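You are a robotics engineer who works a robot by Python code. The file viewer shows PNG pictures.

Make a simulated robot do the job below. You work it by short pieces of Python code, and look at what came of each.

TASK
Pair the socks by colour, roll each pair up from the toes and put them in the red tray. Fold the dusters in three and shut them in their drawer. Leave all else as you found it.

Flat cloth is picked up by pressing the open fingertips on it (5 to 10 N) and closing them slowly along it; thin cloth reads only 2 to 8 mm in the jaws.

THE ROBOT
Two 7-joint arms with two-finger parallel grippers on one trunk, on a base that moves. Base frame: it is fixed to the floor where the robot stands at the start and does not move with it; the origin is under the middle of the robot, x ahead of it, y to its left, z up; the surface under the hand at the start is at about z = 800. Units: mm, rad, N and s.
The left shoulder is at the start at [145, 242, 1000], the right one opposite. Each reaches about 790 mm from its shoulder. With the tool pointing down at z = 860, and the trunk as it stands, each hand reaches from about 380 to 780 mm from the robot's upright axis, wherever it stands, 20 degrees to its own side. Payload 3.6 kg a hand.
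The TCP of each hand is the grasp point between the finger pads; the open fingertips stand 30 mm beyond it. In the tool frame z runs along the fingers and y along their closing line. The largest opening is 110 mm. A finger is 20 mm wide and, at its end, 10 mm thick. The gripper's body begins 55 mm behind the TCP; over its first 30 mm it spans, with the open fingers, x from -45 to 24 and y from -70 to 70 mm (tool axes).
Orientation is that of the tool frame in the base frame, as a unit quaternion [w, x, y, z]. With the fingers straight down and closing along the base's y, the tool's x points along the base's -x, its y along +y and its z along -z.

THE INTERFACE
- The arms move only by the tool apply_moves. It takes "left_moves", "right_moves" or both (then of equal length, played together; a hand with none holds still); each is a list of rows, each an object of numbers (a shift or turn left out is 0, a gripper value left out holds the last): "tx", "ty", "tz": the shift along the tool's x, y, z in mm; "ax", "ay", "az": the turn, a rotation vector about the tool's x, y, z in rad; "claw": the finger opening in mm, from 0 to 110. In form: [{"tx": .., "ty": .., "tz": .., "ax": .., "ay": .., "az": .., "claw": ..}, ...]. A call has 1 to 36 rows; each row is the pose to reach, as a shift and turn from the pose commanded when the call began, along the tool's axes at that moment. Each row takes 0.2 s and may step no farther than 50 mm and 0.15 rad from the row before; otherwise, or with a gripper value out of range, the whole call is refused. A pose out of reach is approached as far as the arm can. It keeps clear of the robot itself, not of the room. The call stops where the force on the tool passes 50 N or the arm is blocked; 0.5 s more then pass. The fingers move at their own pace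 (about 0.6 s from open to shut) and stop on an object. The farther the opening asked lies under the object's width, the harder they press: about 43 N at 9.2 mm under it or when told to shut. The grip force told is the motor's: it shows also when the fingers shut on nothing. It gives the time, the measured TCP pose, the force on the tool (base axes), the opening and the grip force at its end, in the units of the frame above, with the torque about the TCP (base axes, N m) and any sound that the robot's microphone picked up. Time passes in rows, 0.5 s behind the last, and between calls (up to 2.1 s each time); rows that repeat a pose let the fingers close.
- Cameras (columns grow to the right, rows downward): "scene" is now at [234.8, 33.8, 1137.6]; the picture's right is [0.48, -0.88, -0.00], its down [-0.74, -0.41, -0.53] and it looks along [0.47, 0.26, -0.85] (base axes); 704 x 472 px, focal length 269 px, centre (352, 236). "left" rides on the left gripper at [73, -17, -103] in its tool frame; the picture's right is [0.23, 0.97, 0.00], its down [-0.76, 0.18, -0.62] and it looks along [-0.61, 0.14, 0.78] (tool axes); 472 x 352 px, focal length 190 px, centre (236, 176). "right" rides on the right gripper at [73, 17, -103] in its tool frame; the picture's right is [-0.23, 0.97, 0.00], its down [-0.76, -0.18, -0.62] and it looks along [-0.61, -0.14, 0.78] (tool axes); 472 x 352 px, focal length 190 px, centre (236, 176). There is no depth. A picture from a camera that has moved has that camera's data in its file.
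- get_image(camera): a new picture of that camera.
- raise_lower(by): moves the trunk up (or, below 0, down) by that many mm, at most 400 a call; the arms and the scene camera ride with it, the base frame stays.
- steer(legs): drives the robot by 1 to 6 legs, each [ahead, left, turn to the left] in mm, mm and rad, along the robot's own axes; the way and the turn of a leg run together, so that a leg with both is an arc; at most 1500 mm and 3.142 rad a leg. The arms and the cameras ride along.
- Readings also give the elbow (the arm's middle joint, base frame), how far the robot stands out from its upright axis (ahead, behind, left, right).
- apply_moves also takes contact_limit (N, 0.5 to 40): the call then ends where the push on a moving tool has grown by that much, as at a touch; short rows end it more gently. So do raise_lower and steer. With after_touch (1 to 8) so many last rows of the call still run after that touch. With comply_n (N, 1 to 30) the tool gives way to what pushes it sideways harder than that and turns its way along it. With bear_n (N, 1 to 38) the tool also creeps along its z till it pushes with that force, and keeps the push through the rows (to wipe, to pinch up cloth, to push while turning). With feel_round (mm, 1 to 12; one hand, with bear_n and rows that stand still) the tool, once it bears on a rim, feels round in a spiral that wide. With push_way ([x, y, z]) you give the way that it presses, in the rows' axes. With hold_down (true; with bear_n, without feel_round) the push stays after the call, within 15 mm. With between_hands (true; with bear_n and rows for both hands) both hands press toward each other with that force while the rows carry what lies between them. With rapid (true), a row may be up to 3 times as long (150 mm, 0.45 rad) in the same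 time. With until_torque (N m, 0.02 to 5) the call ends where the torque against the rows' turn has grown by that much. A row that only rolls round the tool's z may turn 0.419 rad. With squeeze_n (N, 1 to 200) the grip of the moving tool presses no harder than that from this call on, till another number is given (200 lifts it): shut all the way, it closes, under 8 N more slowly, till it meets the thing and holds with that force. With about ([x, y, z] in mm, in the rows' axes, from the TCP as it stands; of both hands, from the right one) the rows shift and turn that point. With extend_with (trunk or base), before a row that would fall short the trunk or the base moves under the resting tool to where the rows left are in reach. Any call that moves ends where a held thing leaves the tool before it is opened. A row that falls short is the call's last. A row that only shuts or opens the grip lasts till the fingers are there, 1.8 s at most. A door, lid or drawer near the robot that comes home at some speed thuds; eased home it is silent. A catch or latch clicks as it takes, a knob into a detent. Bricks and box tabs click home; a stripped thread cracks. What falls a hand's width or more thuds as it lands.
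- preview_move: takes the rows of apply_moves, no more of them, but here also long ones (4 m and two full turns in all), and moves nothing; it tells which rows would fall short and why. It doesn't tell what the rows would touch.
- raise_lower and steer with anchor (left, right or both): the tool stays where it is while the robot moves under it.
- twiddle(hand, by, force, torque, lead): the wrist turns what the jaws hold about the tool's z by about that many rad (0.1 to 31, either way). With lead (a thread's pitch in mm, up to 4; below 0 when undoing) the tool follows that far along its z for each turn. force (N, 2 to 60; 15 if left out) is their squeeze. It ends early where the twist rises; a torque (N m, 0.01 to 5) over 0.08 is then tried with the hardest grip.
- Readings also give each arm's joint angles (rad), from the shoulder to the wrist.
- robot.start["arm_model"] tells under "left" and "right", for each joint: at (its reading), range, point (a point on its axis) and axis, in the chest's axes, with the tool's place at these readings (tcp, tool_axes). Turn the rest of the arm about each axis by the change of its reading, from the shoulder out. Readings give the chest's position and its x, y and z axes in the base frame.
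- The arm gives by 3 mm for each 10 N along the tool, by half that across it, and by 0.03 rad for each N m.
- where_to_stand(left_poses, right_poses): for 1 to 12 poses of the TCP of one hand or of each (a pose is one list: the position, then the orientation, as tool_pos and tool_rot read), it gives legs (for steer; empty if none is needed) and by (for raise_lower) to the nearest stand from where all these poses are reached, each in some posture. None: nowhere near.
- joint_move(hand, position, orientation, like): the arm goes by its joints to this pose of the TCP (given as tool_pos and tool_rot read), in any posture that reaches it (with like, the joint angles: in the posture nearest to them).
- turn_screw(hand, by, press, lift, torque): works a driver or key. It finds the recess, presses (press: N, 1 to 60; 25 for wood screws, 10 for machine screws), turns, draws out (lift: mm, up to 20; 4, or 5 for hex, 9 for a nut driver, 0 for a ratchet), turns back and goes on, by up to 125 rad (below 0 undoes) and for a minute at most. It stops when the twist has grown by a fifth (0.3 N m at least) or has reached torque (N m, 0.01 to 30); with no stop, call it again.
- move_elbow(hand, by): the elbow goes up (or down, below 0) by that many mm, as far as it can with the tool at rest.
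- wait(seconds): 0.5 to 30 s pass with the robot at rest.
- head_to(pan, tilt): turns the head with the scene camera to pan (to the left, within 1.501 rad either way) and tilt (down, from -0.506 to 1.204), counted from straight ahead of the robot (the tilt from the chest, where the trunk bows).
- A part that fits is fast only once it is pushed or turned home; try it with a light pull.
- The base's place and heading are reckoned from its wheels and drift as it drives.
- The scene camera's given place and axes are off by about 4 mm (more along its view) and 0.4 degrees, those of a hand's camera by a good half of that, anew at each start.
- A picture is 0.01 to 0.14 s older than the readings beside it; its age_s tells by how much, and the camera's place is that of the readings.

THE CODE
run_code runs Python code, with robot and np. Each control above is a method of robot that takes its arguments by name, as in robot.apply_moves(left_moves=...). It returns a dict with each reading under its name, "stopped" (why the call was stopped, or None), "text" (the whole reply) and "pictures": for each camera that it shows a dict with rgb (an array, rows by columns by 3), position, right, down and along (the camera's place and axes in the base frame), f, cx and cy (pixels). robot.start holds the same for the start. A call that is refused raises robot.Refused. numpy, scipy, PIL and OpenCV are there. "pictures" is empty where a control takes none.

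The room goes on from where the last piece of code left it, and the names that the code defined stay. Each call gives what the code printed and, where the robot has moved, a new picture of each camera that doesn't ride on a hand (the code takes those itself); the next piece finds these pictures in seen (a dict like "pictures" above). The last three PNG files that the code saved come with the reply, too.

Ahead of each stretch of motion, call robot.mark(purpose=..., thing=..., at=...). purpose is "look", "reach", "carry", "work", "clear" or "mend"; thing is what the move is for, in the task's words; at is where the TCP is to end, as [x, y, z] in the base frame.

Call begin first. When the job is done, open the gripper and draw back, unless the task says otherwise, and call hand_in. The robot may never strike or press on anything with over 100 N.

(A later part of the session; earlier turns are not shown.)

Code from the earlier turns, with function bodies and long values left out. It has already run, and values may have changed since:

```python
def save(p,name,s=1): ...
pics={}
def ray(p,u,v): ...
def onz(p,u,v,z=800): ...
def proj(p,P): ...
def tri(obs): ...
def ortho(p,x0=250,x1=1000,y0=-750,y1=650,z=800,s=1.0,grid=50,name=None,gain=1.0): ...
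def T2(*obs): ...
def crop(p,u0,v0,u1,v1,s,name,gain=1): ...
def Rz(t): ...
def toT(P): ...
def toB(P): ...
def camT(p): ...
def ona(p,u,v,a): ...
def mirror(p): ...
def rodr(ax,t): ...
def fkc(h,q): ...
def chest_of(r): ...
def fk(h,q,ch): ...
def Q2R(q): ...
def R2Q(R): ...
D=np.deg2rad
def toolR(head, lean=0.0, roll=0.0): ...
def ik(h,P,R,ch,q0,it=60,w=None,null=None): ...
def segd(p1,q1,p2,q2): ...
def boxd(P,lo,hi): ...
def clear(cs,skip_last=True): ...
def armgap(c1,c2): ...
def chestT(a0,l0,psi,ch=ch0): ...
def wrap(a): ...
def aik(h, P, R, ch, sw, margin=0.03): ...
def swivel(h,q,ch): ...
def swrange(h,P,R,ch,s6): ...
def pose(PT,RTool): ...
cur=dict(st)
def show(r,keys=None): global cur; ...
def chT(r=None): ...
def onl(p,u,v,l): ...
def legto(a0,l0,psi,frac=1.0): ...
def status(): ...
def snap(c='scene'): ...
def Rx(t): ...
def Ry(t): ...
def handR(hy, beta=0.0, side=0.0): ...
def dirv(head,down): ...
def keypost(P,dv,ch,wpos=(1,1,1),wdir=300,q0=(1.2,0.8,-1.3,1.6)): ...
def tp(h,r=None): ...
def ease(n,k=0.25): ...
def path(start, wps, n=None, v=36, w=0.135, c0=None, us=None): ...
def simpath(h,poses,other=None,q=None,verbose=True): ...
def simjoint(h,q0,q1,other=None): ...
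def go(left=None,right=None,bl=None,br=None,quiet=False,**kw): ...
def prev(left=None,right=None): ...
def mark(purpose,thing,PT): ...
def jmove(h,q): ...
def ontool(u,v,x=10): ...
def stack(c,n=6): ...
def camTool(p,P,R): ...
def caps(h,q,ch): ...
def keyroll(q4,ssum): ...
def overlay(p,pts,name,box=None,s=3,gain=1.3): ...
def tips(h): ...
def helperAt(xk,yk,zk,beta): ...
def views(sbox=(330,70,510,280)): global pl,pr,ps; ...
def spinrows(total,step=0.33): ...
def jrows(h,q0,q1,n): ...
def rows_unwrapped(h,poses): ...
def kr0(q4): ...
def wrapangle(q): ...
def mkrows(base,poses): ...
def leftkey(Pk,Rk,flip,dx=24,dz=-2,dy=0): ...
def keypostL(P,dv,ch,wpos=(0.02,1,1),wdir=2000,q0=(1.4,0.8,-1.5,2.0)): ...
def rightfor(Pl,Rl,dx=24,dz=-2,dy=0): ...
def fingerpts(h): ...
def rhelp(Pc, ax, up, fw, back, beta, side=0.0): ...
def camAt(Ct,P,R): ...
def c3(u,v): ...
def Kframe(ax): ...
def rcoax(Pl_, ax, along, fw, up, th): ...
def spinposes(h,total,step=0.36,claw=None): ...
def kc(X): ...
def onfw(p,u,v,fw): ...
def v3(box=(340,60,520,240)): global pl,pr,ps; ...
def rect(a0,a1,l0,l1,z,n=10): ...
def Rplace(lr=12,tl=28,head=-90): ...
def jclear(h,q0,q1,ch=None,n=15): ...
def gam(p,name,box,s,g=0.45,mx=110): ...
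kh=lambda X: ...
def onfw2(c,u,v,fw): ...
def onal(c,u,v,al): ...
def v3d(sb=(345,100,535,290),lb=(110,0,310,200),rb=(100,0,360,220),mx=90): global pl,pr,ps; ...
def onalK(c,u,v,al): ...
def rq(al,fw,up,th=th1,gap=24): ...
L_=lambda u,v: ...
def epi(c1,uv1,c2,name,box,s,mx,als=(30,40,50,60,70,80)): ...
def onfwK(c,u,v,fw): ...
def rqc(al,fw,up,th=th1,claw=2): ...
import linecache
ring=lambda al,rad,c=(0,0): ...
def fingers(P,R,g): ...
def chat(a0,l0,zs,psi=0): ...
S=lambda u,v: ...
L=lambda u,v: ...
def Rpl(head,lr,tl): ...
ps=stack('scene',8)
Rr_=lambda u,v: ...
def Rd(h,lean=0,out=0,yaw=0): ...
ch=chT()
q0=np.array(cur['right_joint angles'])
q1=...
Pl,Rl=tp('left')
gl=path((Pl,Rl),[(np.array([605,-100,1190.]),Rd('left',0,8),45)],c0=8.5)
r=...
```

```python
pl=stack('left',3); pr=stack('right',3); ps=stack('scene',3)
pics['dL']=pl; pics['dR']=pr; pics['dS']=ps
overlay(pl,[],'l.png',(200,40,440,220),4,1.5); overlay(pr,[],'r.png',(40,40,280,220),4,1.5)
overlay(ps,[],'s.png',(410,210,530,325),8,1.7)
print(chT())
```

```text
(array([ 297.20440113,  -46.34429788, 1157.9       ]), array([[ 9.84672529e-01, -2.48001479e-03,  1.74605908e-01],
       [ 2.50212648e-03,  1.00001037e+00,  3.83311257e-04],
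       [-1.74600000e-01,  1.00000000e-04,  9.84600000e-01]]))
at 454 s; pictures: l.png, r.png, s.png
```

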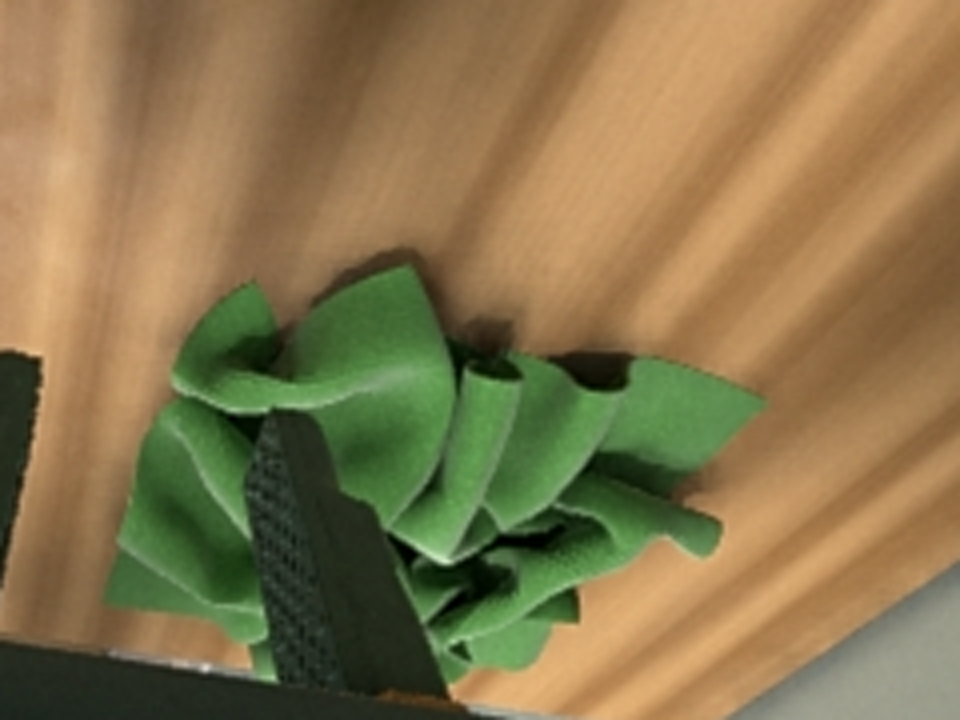

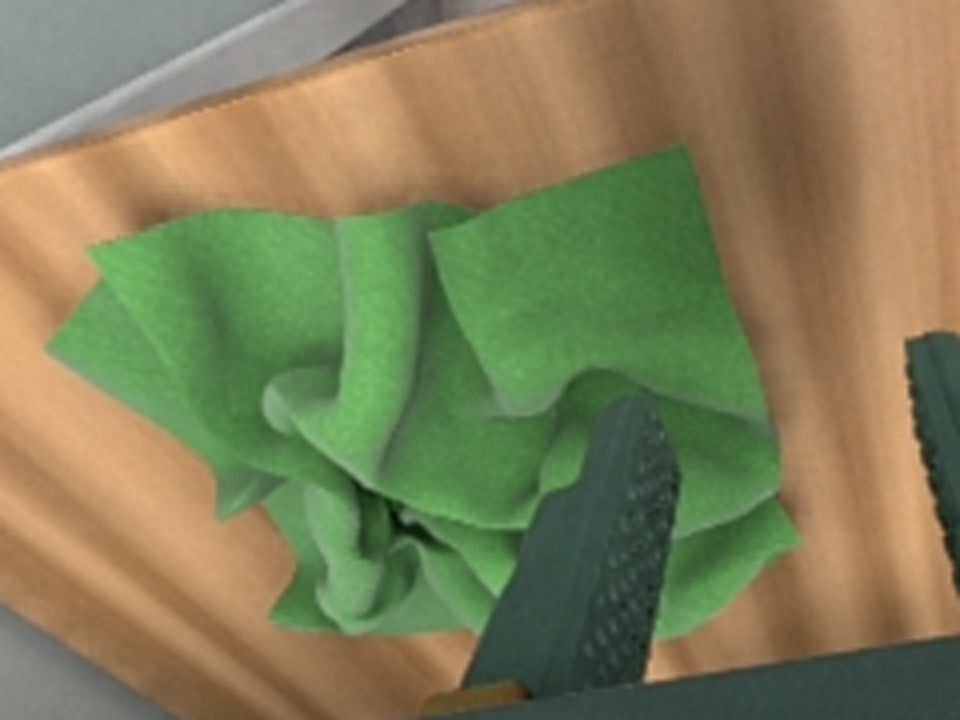

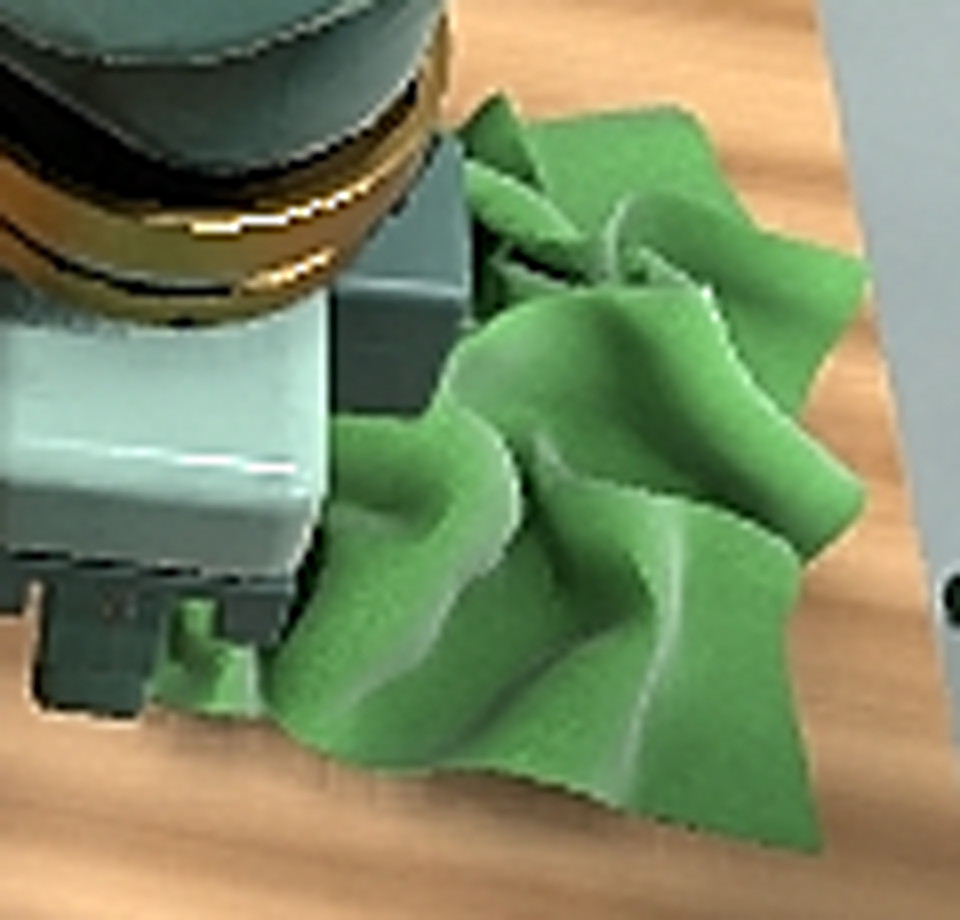

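```python
hs=pics['dustview']; cH=camT(hs); cl_,cr_,cs_=camT(pl),camT(pr),camT(ps)
print(cl_['position'].round(),cr_['position'].round(),cs_['position'].round(),cH['position'].round())
H=lambda u,v:(cH,390+u/10,235+v/10); L=lambda u,v:(cl_,200+u/4,40+v/4); Rr_=lambda u,v:(cr_,40+u/4,40+v/4); S=lambda u,v:(cs_,410+u/8,210+v/8)
for nm,o in dict(tip1=[H(133,690),L(252,281)],tip2=[H(80,545),L(410,265)],ridgeEnd=[H(272,752),L(172,378),Rr_(798,545)],NR=[H(748,868),L(104,603),Rr_(686,143),S(822,853)],FL=[H(187,141),L(767,403),Rr_(270,622)],FR=[H(692,196),Rr_(47,349),S(688,108)],rid1=[H(575,822),L(118,540),Rr_(768,425),S(615,805)],ovh=[H(748,612),Rr_(430,235),S(803,565)],valley=[H(195,645),L(280,348)],hump=[H(335,765),L(175,400),Rr_(780,490)]).items():
    X,e=tri(o); print(nm,X.round(),np.round(e,1))
overlay(pl,[],'l.png',(230,90,330,165),9,1.7)
ortho(cl_,x0=600,x1=760,y0=-220,y1=-60,z=812,s=6,grid=10,name='o.png',gain=1.8)
ortho(cr_,x0=600,x1=760,y0=-340,y1=-180,z=805,s=6,grid=10,name='o2.png',gain=1.5)
```

```text
[ 588.  -13. 1033.] [ 583. -371. 1034.] [ 397.  -31. 1300.] [ 327.  -32. 1554.]
tip1 [ 640. -117.  814.] [0.4 0.4]
tip2 [679. -97. 823.] [0.8 0.8]
ridgeEnd [ 624. -153.  823.] [3.4 2.2 2.3]
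NR [ 627. -296.  798.] [4.4 2.8 6.2 1.7]
FL [ 870. -132.  783.] [17.2  8.7 23.6]
FR [ 857. -287.  794.] [2.  0.6 1.5]
rid1 [ 617. -229.  834.] [6.5 8.2 5.3 5.5]
ovh [ 703. -295.  805.] [2.6 0.1 2.7]
valley [ 654. -132.  822.] [0.2 0.2]
hump [ 629. -172.  809.] [4.8 3.4 4.2]
at 454 s; pictures: l.png, o.png, o2.png
```

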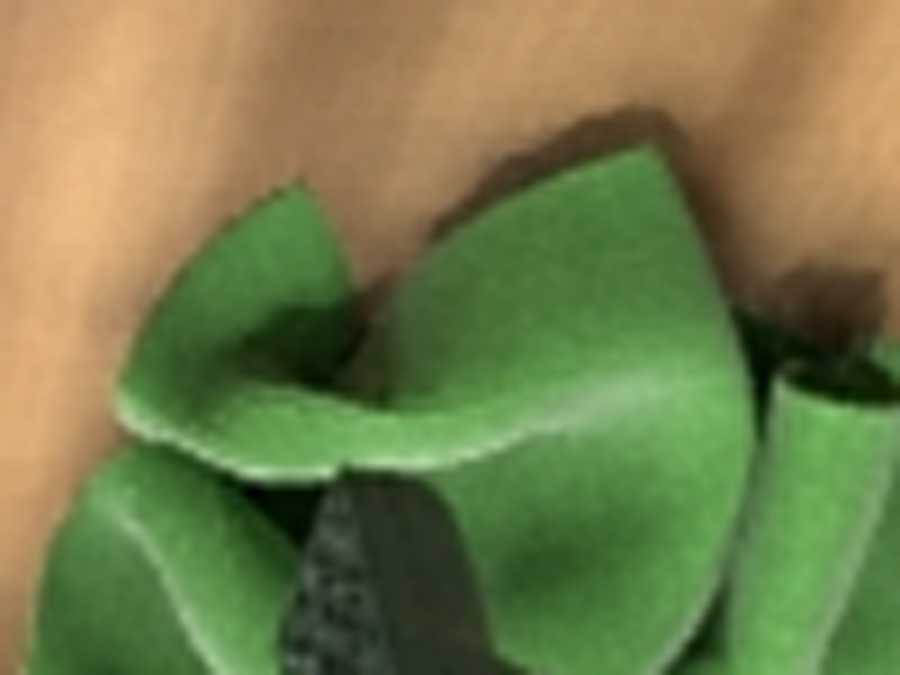

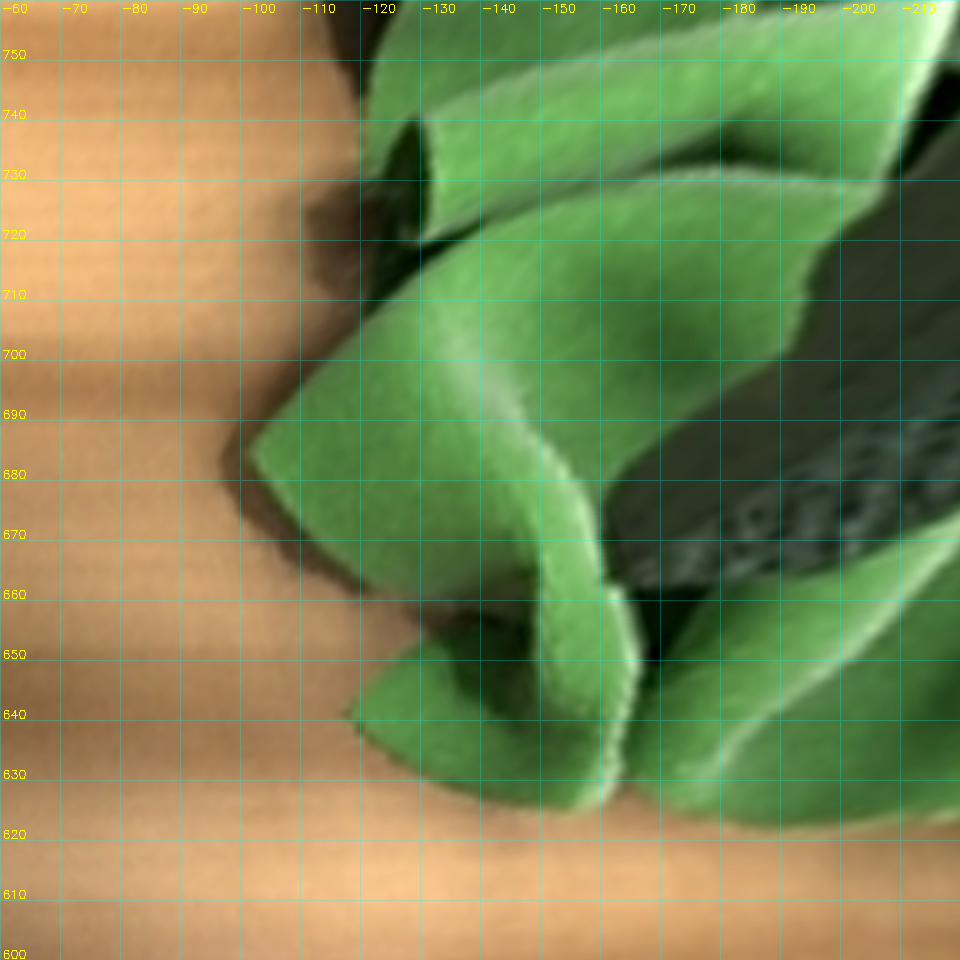

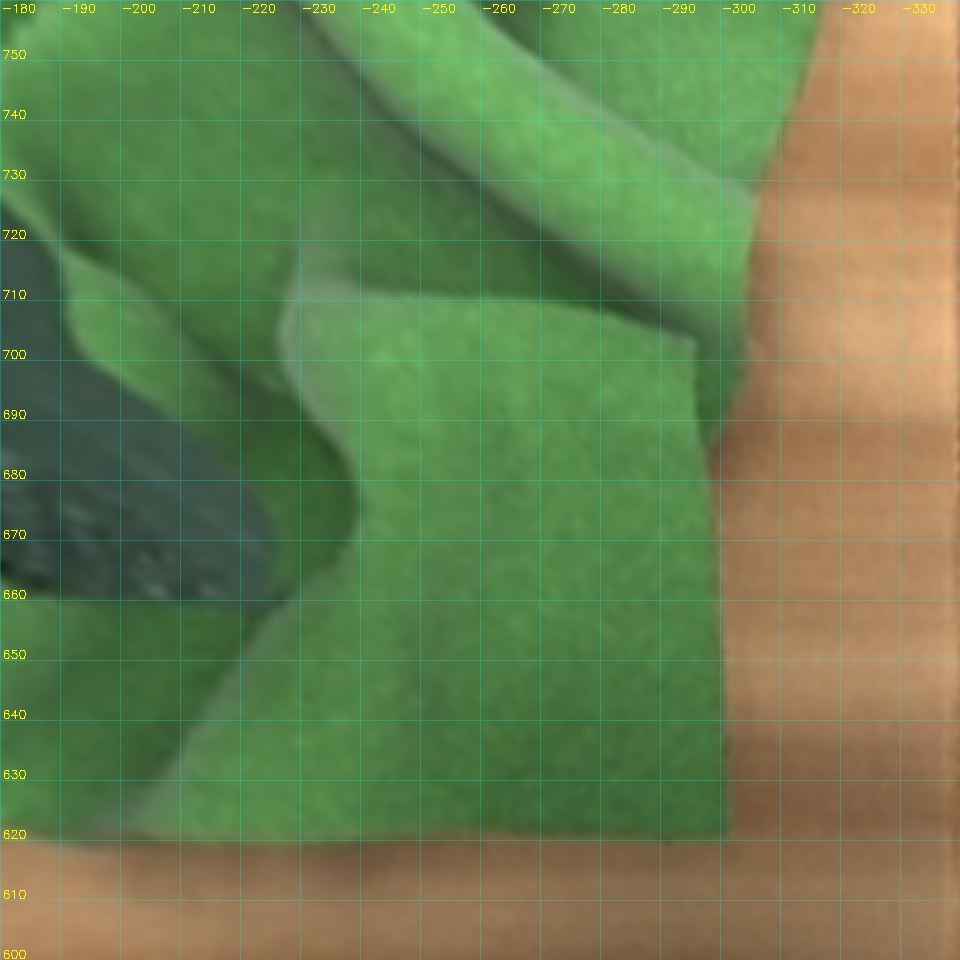

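```python
leg=legto(115,-46,0); print(leg)
mark('reach','duster',tp('left')[0])
r=robot.steer(legs=[leg],anchor='both'); show(r); status(); print(chT()[0],cur['stands out'])
gl=path(tp('left'),[(np.array([648,-112,888.]),Rd('left',0,18),20)],c0=43.5,v=20)
gr=path(tp('right'),[(np.array([652,-283,888.]),Rd('right',0,8),20)],c0=45,n=len(gl))
simpath('left',gl); simpath('right',gr)
if not r['stopped'] and 'every row' in prev(gl,gr):
    mark('reach','duster',gl[-1][0])
    r=go(gl,gr); status()
pl=stack('left',4); pr=stack('right',3); ps=stack('scene',3)
overlay(pl,[],'l.png',(190,50,400,210),5,1.6); overlay(pr,[],'r.png',(40,20,300,220),4,1.5)
```

```text
[-116.83126262981594, 0.9605790519102083, -0.008000000000000007]
t 457.1 stopped: None
left T [604.5 -99.  940. ] F [-0.1 -0.3 -0.7] gap 43.5 grip 0.0 q [ 1.78  0.11 -1.7   1.46  2.12 -1.57  0.24] elb [ 513.  200. 1163.]
right T [ 599.7 -283.7  939.8] F [-0.   0.4 -0.7] gap 45.8 grip 0.0 q [ 1.7   0.94 -1.59  1.88  2.12 -1.69 -0.14] elb [ 403. -523. 1144.]
left swivel 7 {'shelf': 90, 'tray': 100, 'brL': 297, 'brR': 179, 'wallL': 338, 'wallB': 307, 'table': 193, 'towel': 262, 'rail': 262}
right swivel 1 {'shelf': 144, 'tray': 192, 'brL': 565, 'brR': 217, 'wallL': 825, 'wallB': 312, 'table': 192, 'towel': 747, 'rail': 747}
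gap 88 base [115. -49.   0.] -0.003
[ 179.60629932  -45.05726627 1157.9       ] [540.0, 300.0, 310.0, 540.0]
sim left 5 rows err 0.0 gap 89 {'shelf': 53, 'tray': 69} qend [ 1.59  0.1  -1.62  1.25  1.97 -1.39 -0.05]
sim right 5 rows err 0.0 gap 89 {'shelf': 112} qend [ 1.58  0.8  -1.58  1.59  2.03 -1.61 -0.32]
preview: every row is in reach
t 458.7 stopped: None
left T [ 647.3 -111.9  887.6] F [-0.3 -0.1 -0.1] gap 22.6 grip 0.1 q [ 1.59  0.1  -1.62  1.26  1.96 -1.39 -0.04] elb [ 509.  199. 1104.]
right T [ 652.  -283.3  888.4] F [-0.1  0.3 -0.6] gap 21.8 grip 0.1 q [ 1.58  0.81 -1.58  1.6   2.03 -1.61 -0.31] elb [ 431. -493. 1116.]
["left joints allow a turn about the tool's z of: [2.967, -3.665]", "right joints allow a turn about the tool's z of: [3.665, -2.793]"]
left swivel -2 {'shelf': 53, 'tray': 70, 'brL': 290, 'brR': 152, 'wallL': 339, 'wallB': 263, 'table': 137, 'towel': 262, 'rail': 266}
right swivel 1 {'shelf': 113, 'tray': 166, 'brL': 548, 'brR': 185, 'wallL': 825, 'wallB': 259, 'table': 141, 'towel': 747, 'rail': 747}
gap 91 base [115. -49.   0.] -0.003
at 459 s; pictures: scene, l.png, r.png
```

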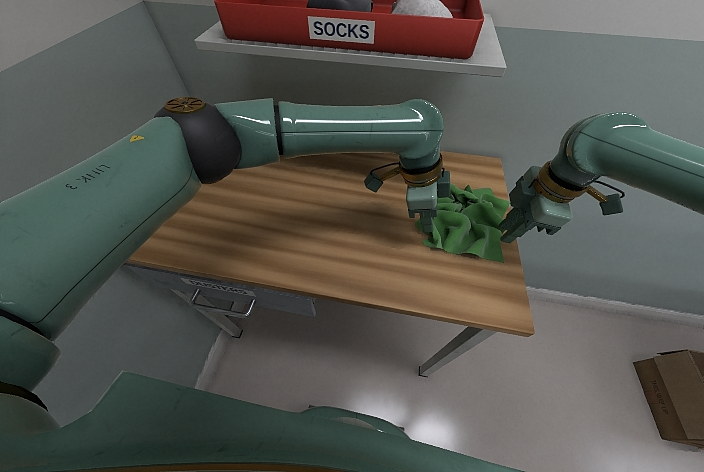

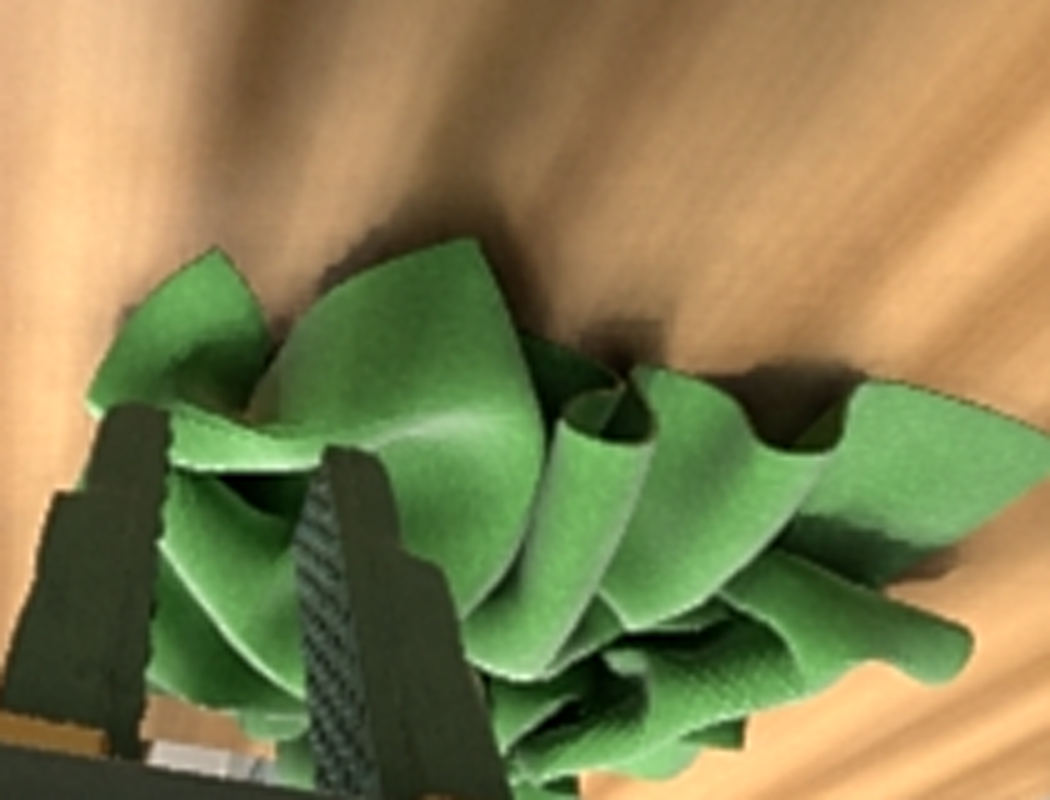

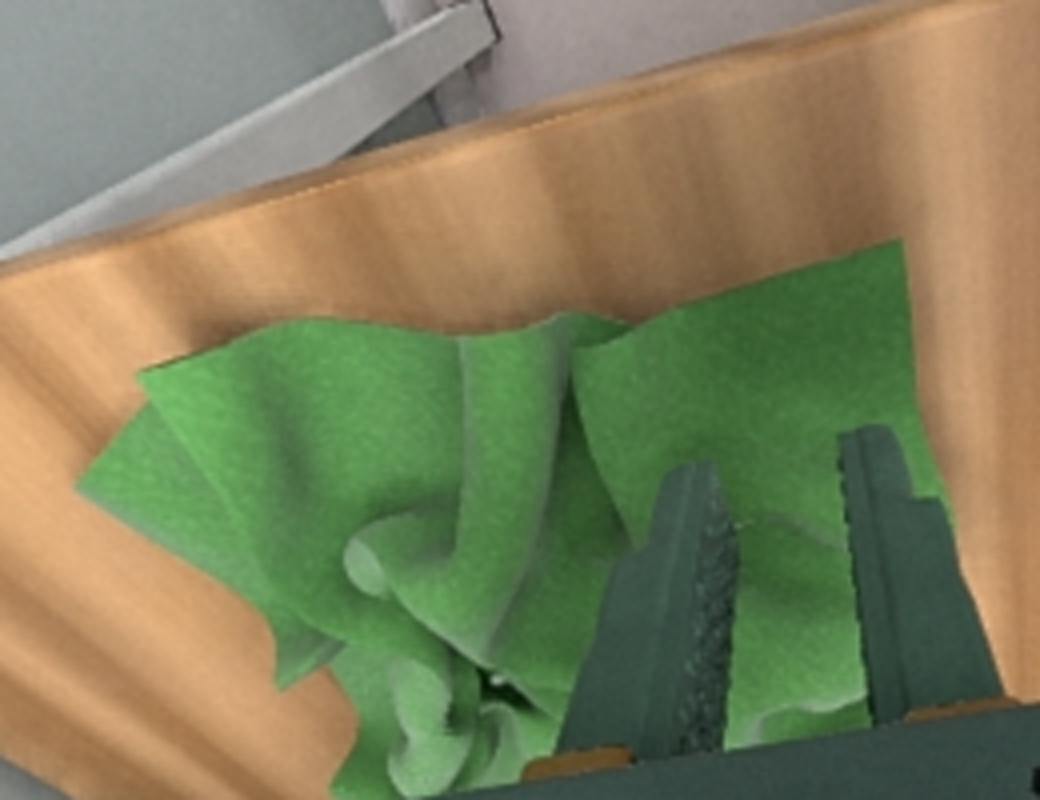

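```python
cl2=camT(pl); L2=lambda u,v:(cl2,190+u/5,50+v/5)
for nm,o in dict(tip1=[L(252,281),L2(216,246)],tip2=[L(410,265),L2(475,239)],ridgeEnd=[L(172,378),L2(88,400)],notch=[L(272,372),L2(245,423)]).items():
    X,e=tri(o); print(nm,X.round(),np.round(e,1))
ortho(cl2,x0=600,x1=720,y0=-190,y1=-70,z=806,s=7,grid=10,name='o.png',gain=1.8)
ortho(camT(pr),x0=600,x1=720,y0=-340,y1=-220,z=804,s=7,grid=10,name='o2.png',gain=1.5)
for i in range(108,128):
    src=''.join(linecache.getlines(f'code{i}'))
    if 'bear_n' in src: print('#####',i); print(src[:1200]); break
```

```text
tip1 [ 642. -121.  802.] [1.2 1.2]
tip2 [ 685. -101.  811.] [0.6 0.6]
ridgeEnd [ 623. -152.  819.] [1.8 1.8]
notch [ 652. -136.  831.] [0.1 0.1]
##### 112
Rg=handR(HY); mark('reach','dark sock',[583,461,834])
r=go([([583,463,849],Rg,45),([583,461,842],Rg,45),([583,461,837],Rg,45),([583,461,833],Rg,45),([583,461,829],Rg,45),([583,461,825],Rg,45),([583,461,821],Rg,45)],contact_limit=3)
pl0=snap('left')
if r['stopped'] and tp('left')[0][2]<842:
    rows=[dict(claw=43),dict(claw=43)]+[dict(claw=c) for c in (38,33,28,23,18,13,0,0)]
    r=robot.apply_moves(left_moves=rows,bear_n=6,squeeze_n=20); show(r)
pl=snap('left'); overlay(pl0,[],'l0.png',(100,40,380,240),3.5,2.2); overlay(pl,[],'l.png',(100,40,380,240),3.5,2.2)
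at 459 s; pictures: o.png, o2.png
```

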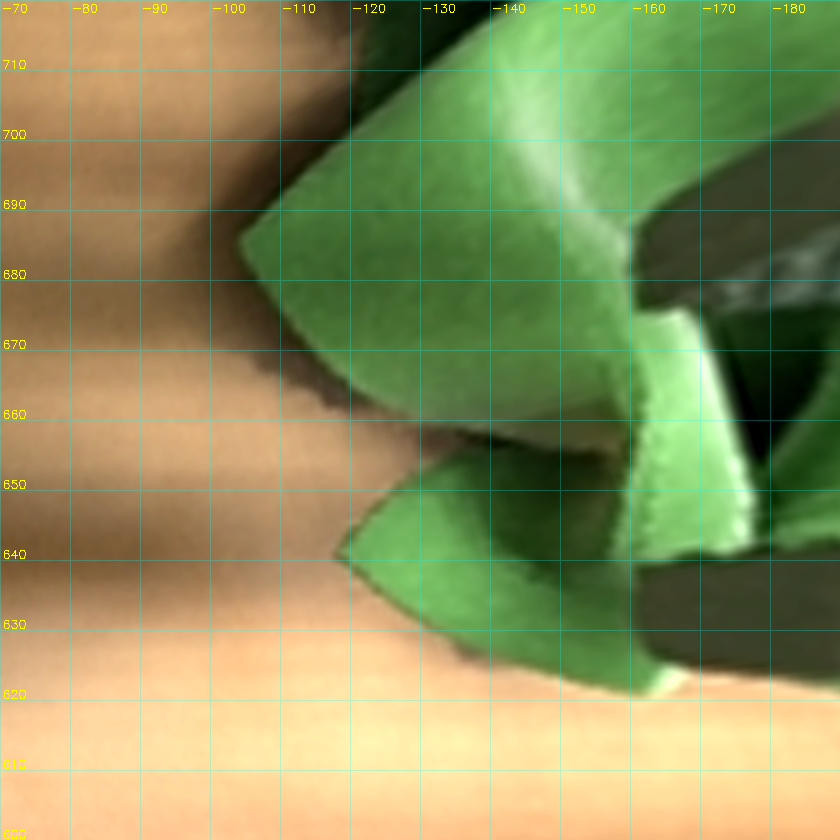

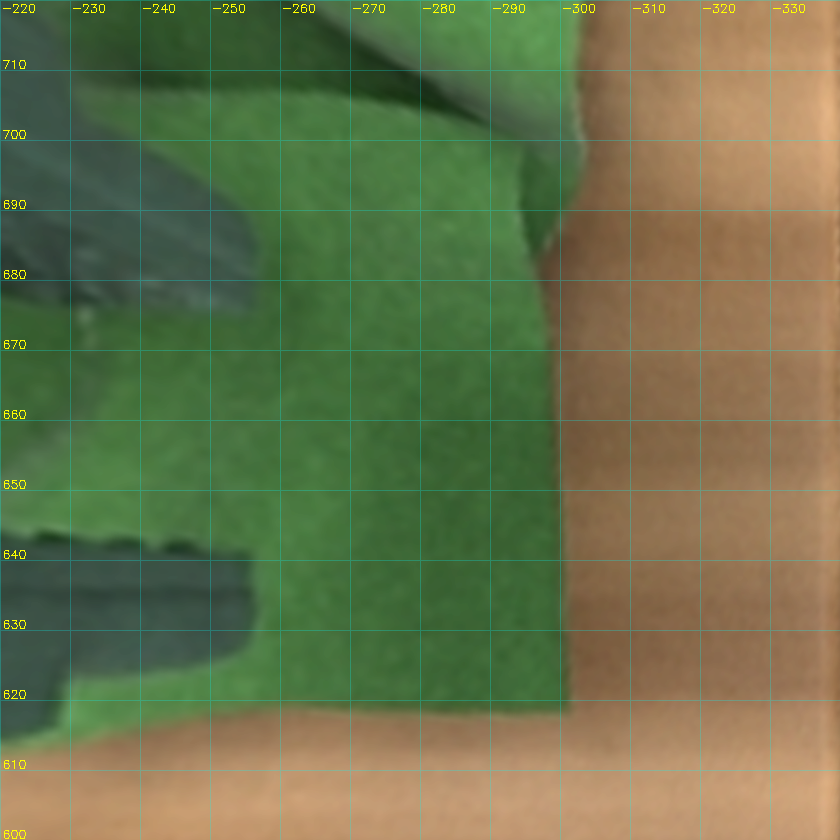

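```python
RL,RR=Rd('left',0,6),Rd('right',0,8)
gl=path(tp('left'),[(np.array([642,-130,862.]),Rd('left',0,9),2),(np.array([641,-134.5,842.]),RL,2)],c0=22,v=16)
gr=path(tp('right'),[(np.array([655,-281,860.]),RR,2),(np.array([655,-280,842.]),RR,2)],c0=22,n=len(gl))
simpath('left',gl,other=simpath('right',gr))
if 'every row' in prev(gl,gr):
    mark('reach','duster: near corners',[641,-135,834])
    r=go(gl,gr,squeeze_n=12)
    try:
        r=robot.apply_moves(left_moves=[dict(claw=2)]*4,right_moves=[dict(claw=2)]*4,bear_n=3); show(r)
    except robot.Refused as e: print('refused',e)
pl=stack('left',2); pr=stack('right',2); ps=stack('scene',2)
overlay(pl,[],'l.png',(170,50,380,210),5,1.6); overlay(pr,[],'r.png',(80,20,340,220),4,1.5)
```

```text
sim right 4 rows err 0.0 gap 91 {'shelf': 113, 'table': 94} qend [ 1.49  0.76 -1.58  1.52  1.94 -1.52 -0.38]
sim left 4 rows err 0.0 gap 47 {'shelf': 57, 'tray': 74, 'table': 95} qend [ 1.56 -0.12 -1.73  1.    1.97 -1.5   0.  ]
preview: every row is in reach
t 460.0 stopped: None
left T [ 641.3 -134.8  843.5] F [-0.   0.1  0.3] gap 1.6 grip 31.6 q [ 1.56 -0.11 -1.72  1.01  1.96 -1.5   0.  ] elb [ 500.  132. 1094.]
right T [ 654.9 -279.6  842.4] F [-0.2  0.3 -0.4] gap 0.0 grip 33.2 q [ 1.48  0.76 -1.57  1.52  1.94 -1.53 -0.38] elb [ 434. -483. 1091.]
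["left joints allow a turn about the tool's z of: [2.967, -3.316]", "right joints allow a turn about the tool's z of: [3.491, -2.618]"]
t 461.4 stopped: None
left T [ 640.9 -135.3  840. ] F [-0.1  0.3  0.8] gap 1.8 grip 13.9 q [ 1.55 -0.12 -1.72  1.    1.96 -1.5   0.  ] elb [ 499.  131. 1092.]
right T [ 654.8 -279.4  837.2] F [ 0.   0.3 -0.5] gap 0.0 grip 32.7 q [ 1.47  0.76 -1.57  1.52  1.94 -1.52 -0.38] elb [ 433. -482. 1088.]
["left joints allow a turn about the tool's z of: [2.967, -3.316]", "right joints allow a turn about the tool's z of: [3.491, -2.618]"]
at 461 s; pictures: scene, l.png, r.png
```

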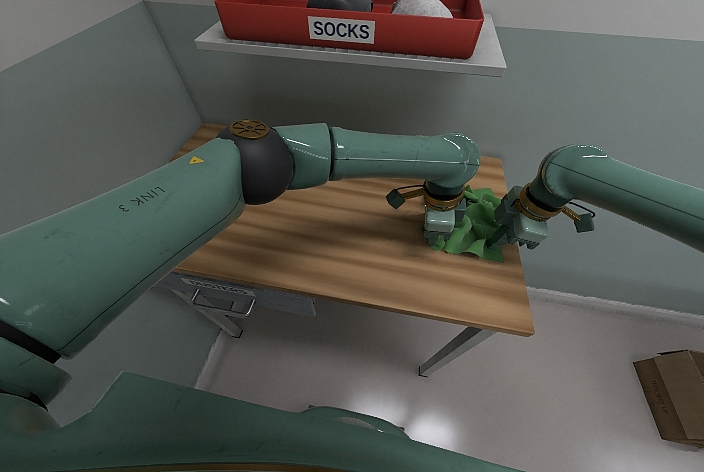

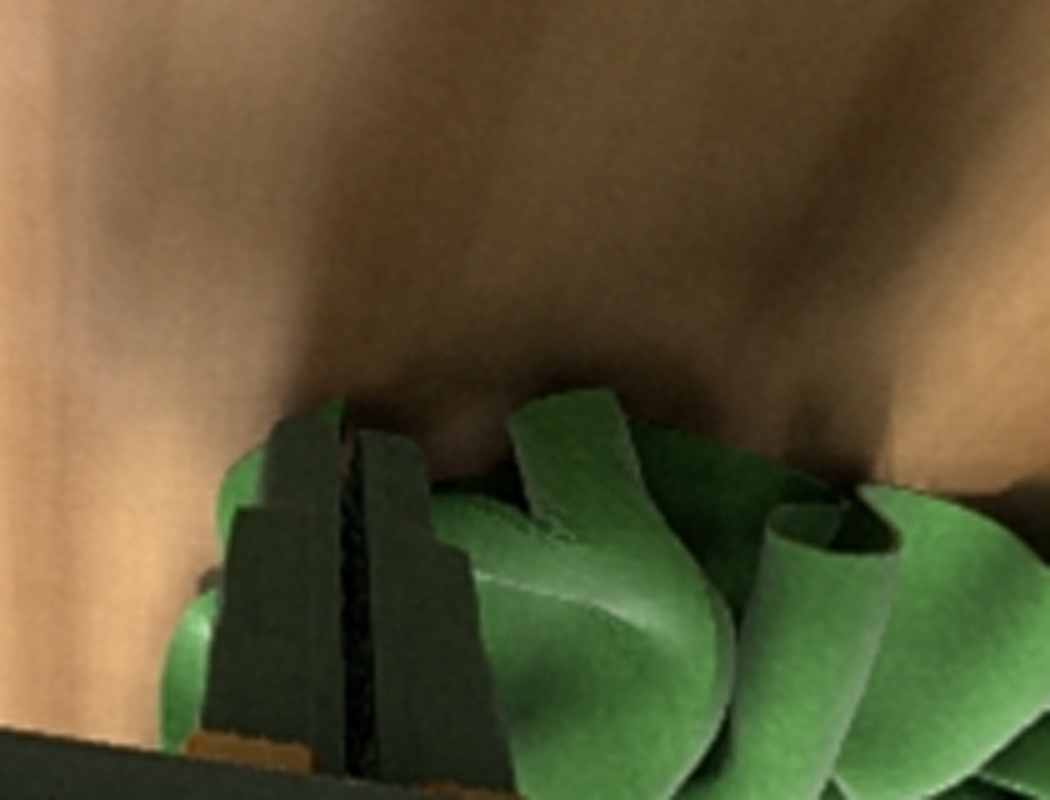

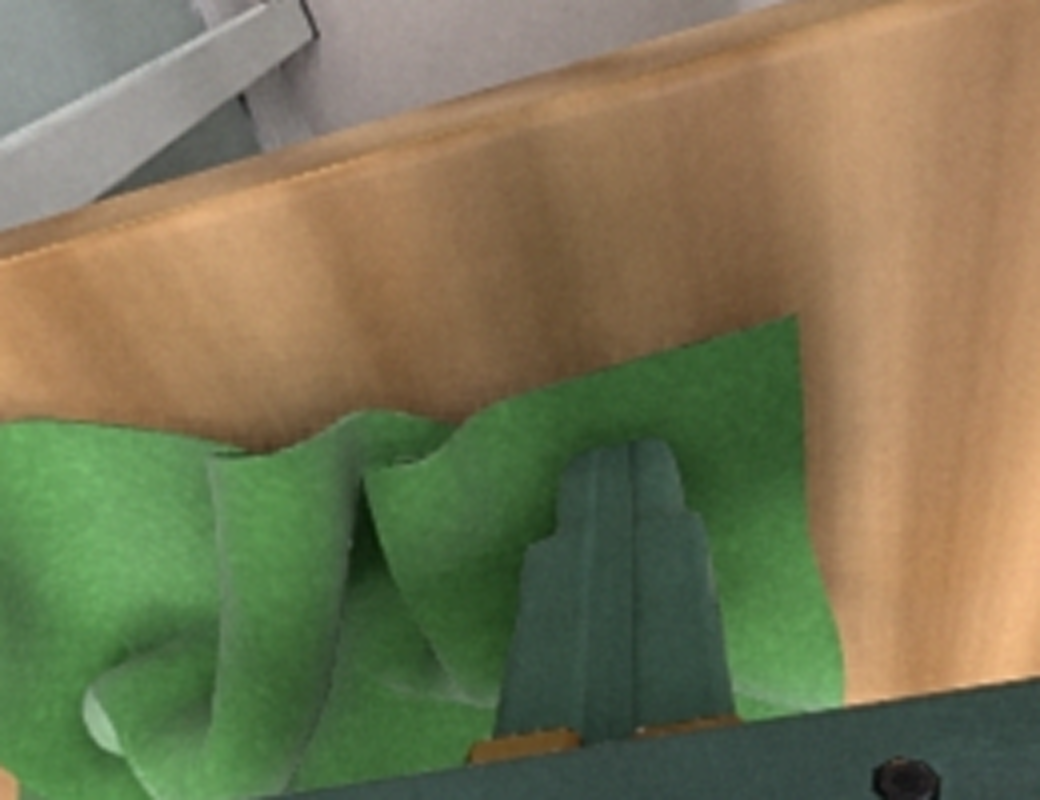

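```python
cl2=camT(pl); Pl,Rl=tp('left')
tips=[Pl+Rl@[x,y,30] for x in (-10,10) for y in (-11,-1,1,11)]
print(np.round(tips))
print('corner',[onz(cl2,170+345/5,50+400/5,z).round(1) for z in (803,806,810)])
pl=stack('left',6)
overlay(pl,tips,'l.png',(200,115,290,190),10,2.6)
overlay(ps,[],'s.png',(410,200,520,275),9,2.0)
```

```text
[[ 630. -149.  811.]
 [ 640. -149.  811.]
 [ 642. -149.  811.]
 [ 652. -149.  811.]
 [ 630. -129.  809.]
 [ 640. -129.  809.]
 [ 642. -129.  809.]
 [ 652. -129.  809.]]
corner [array([ 641.3, -128.8,  803. ]), array([ 640.9, -127.1,  806. ]), array([ 640.4, -124.7,  810. ])]
at 461 s; pictures: l.png, s.png
```

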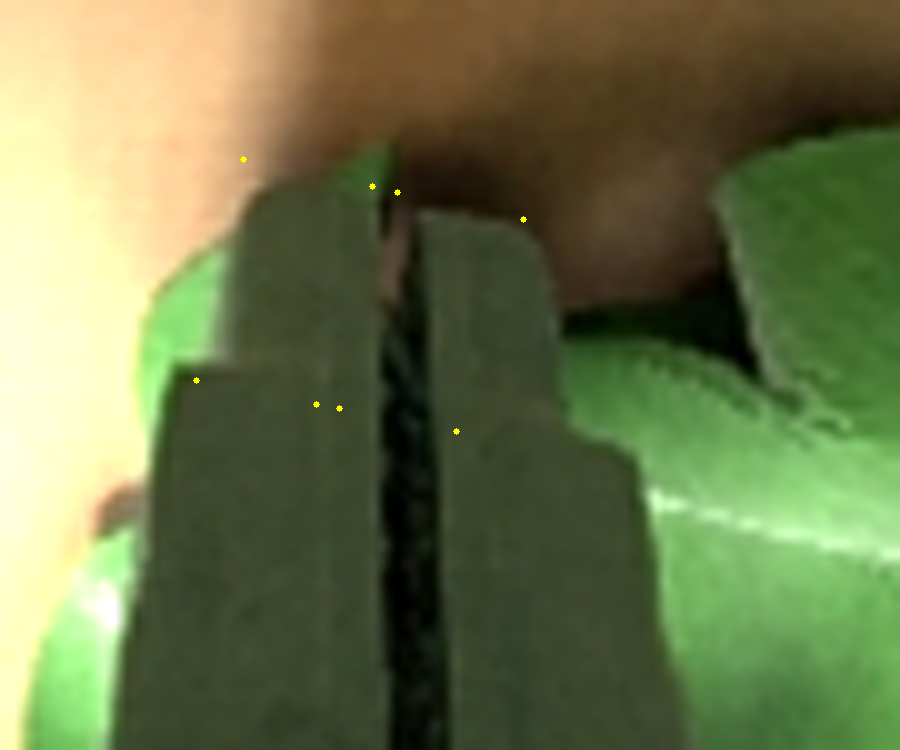

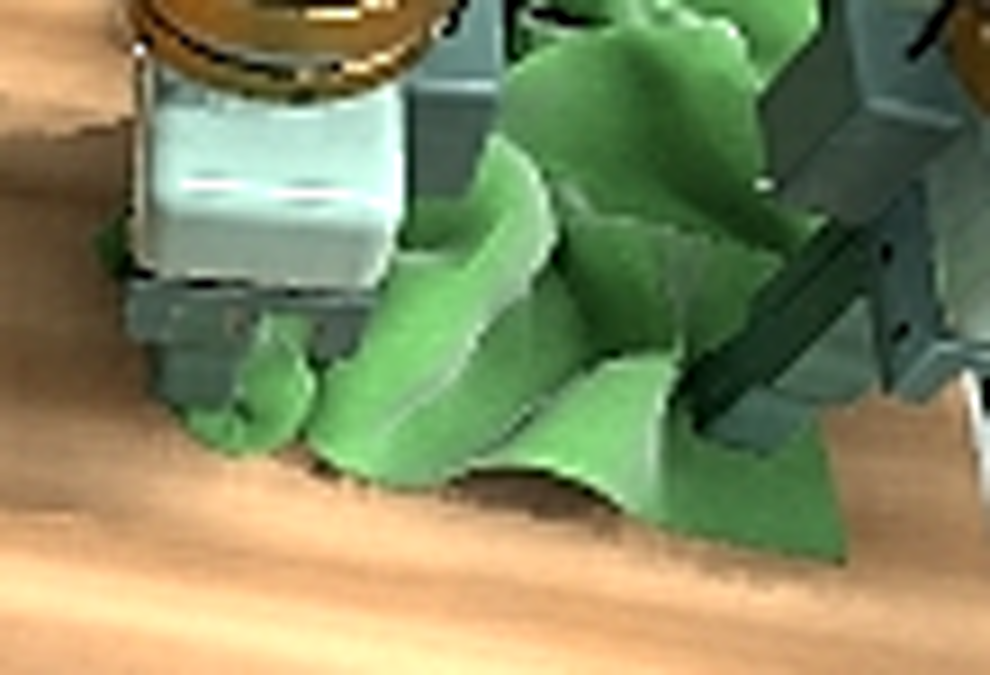

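```python
Pl,Rl=tp('left'); Pr,Rr=tp('right')
Pl1=Pl+[-2,0,-4]; Pr1=Pr+[0,0,-2]
gl=[(Pl+[-1,0,-1],Rl,13),(Pl1+[0,0,1.5],Rl,13),(Pl1,Rl,13),(Pl1,Rl,13),(Pl1,Rl,13)]
gr=[(Pr+[0,0,-1],Rr,2)]+[(Pr1,Rr,2)]*4
n=12
gl+=[(P,R,13) for P,R,_ in path((Pl1,Rl),[(np.array([572,-38,Pl1[2]]),Rd('left',0,6,35),None)],n=n)]
gr+=[(P,R,2) for P,R,_ in path((Pr1,Rr),[(np.array([592,-262,Pr1[2]]),Rr,None)],n=n)]
if 'every row' in prev(gl,gr):
    mark('work','duster: spread the near edge',gl[-1][0])
    r=go(gl,gr,bear_n=4)
pl=stack('left',2); pr=stack('right',2); ps=stack('scene',3)
overlay(pl,[],'l.png',(130,30,430,230),3.3,1.6); overlay(pr,[],'r.png',(60,20,360,220),3.3,1.5)
ortho(camT(ps),x0=500,x1=880,y0=-340,y1=60,z=805,s=2.5,grid=20,name='o.png',gain=1.8)
```

```text
preview: every row is in reach
t 465.3 stopped: None
left T [572.5 -40.  833.8] F [ 1.3 -2.2  7.8] gap 12.8 grip 0.5 q [ 1.65  0.26 -1.88  1.7   1.75 -1.36  0.93] elb [ 507.  248. 1117.]
right T [ 592.9 -261.9  836.3] F [ 1.8 -0.1  5.1] gap 0.0 grip 33.4 q [ 1.46  0.86 -1.61  1.82  1.83 -1.49 -0.18] elb [ 412. -505. 1089.]
["left joints allow a turn about the tool's z of: [3.84, -2.094]", "right joints allow a turn about the tool's z of: [3.491, -2.793]"]
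at 465 s; pictures: scene, l.png, r.png, o.png
```

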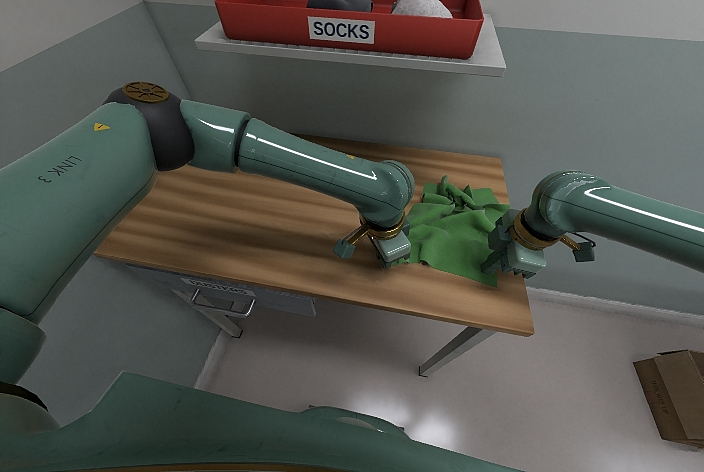

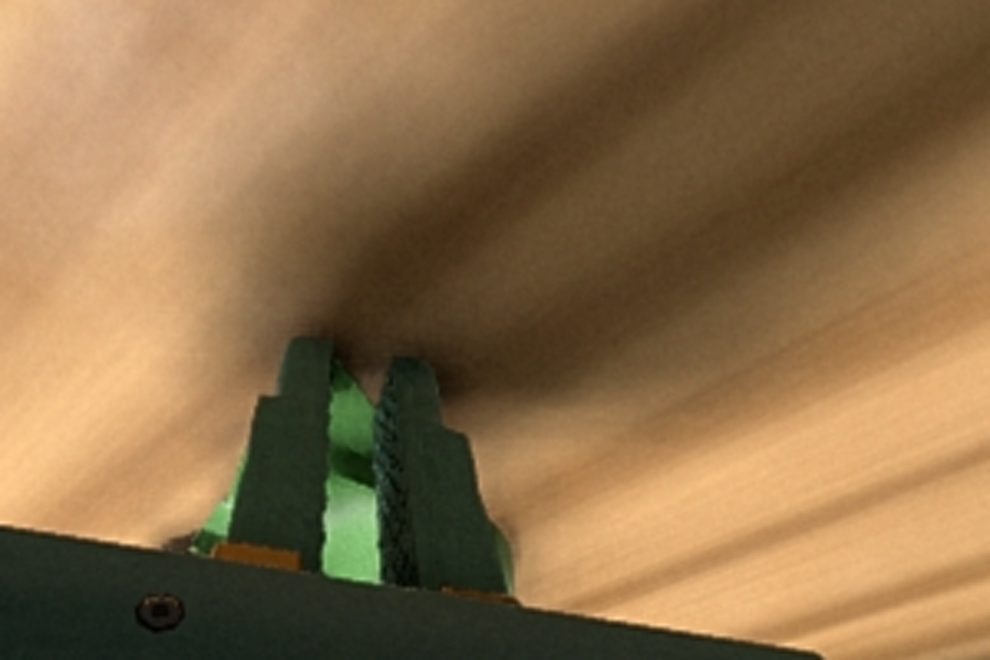

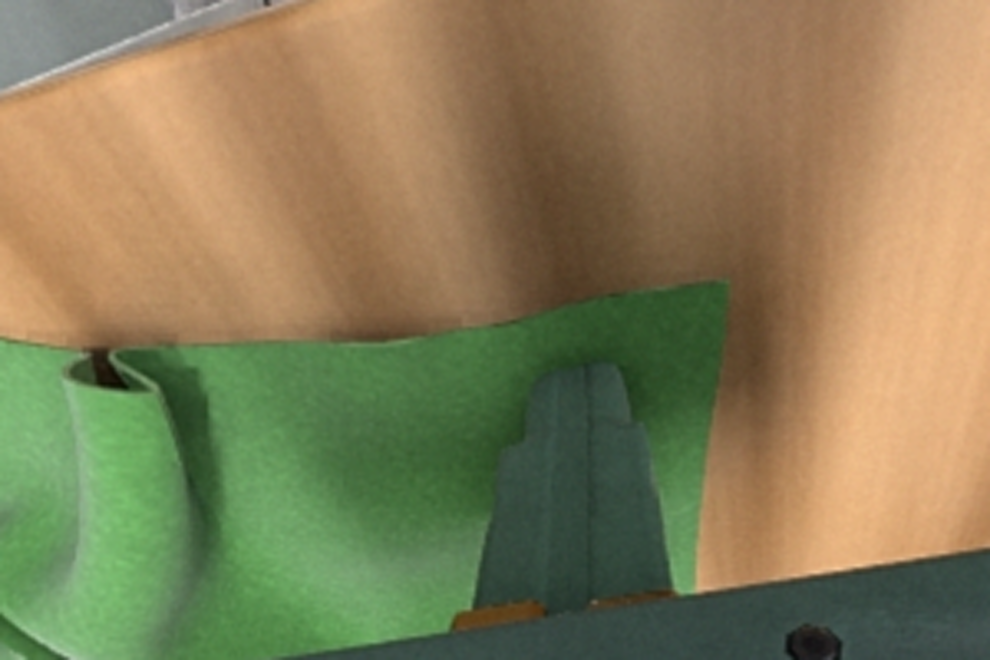

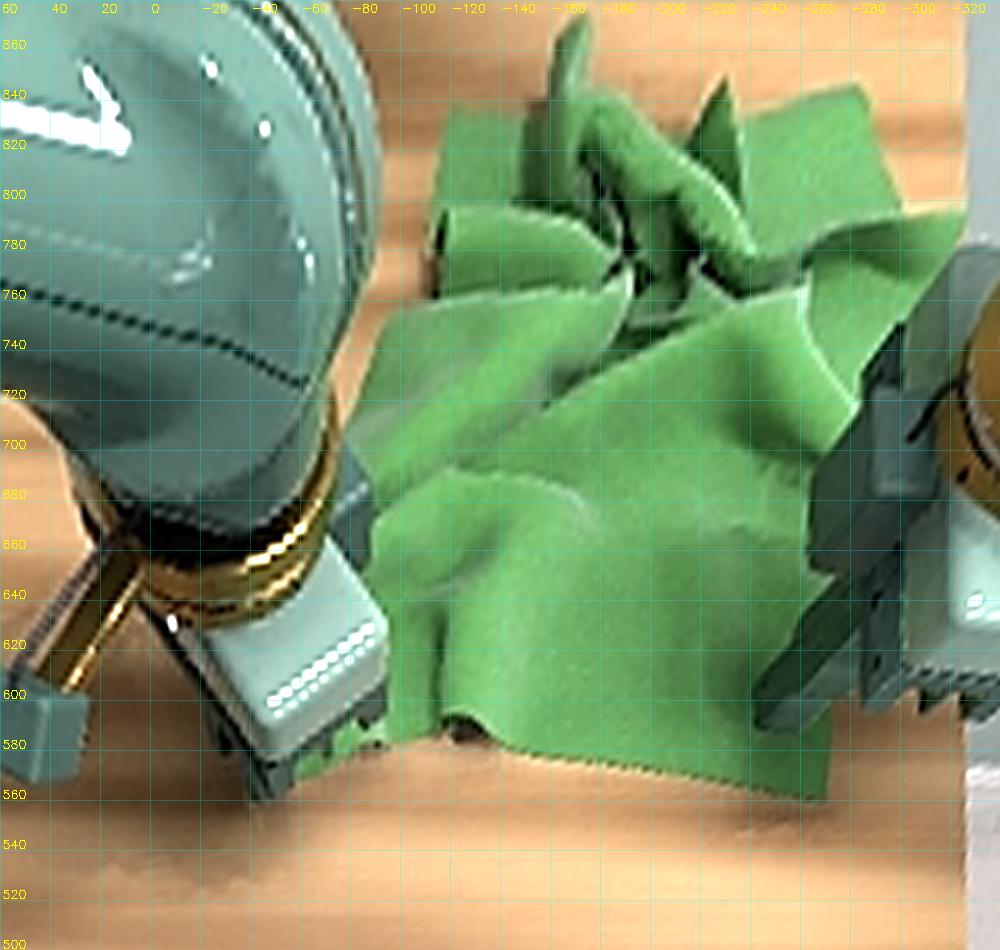

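```python
Pl,Rl=tp('left'); Pr,Rr=tp('right')
gl=path((Pl,Rl),[(Pl+[3,-2,16],Rd('left',0,6,30),13),(np.array([598,-56,858.]),Rd('left',0,6,5),13)],c0=13,v=16)
mark('reach','duster: near left corner',[604,-62,835])
r=go(gl,None)
pl=stack('left',3); ps=stack('scene',3)
overlay(pl,[],'l.png',(130,30,430,230),3.3,1.6)
ortho(camT(pl),x0=530,x1=730,y0=-180,y1=20,z=804,s=4.5,grid=10,name='o.png',gain=1.8)
ortho(camT(pr),x0=460,x1=700,y0=-340,y1=-140,z=803,s=4,grid=10,name='o2.png',gain=1.5)
```

```text
t 466.9 stopped: None
left T [597.4 -55.  854.5] F [-0.6  0.   0.2] gap 12.8 grip 0.0 q [ 1.63  0.2  -1.78  1.53  1.92 -1.48  0.29] elb [ 508.  230. 1113.]
right T [ 592.7 -261.8  836.3] F [1.6 0.2 4.5] gap 0.0 grip 33.0 q [ 1.46  0.86 -1.61  1.82  1.83 -1.49 -0.18] elb [ 412. -505. 1089.]
["left joints allow a turn about the tool's z of: [3.316, -3.316]"]
at 467 s; pictures: scene, l.png, o.png, o2.png
```

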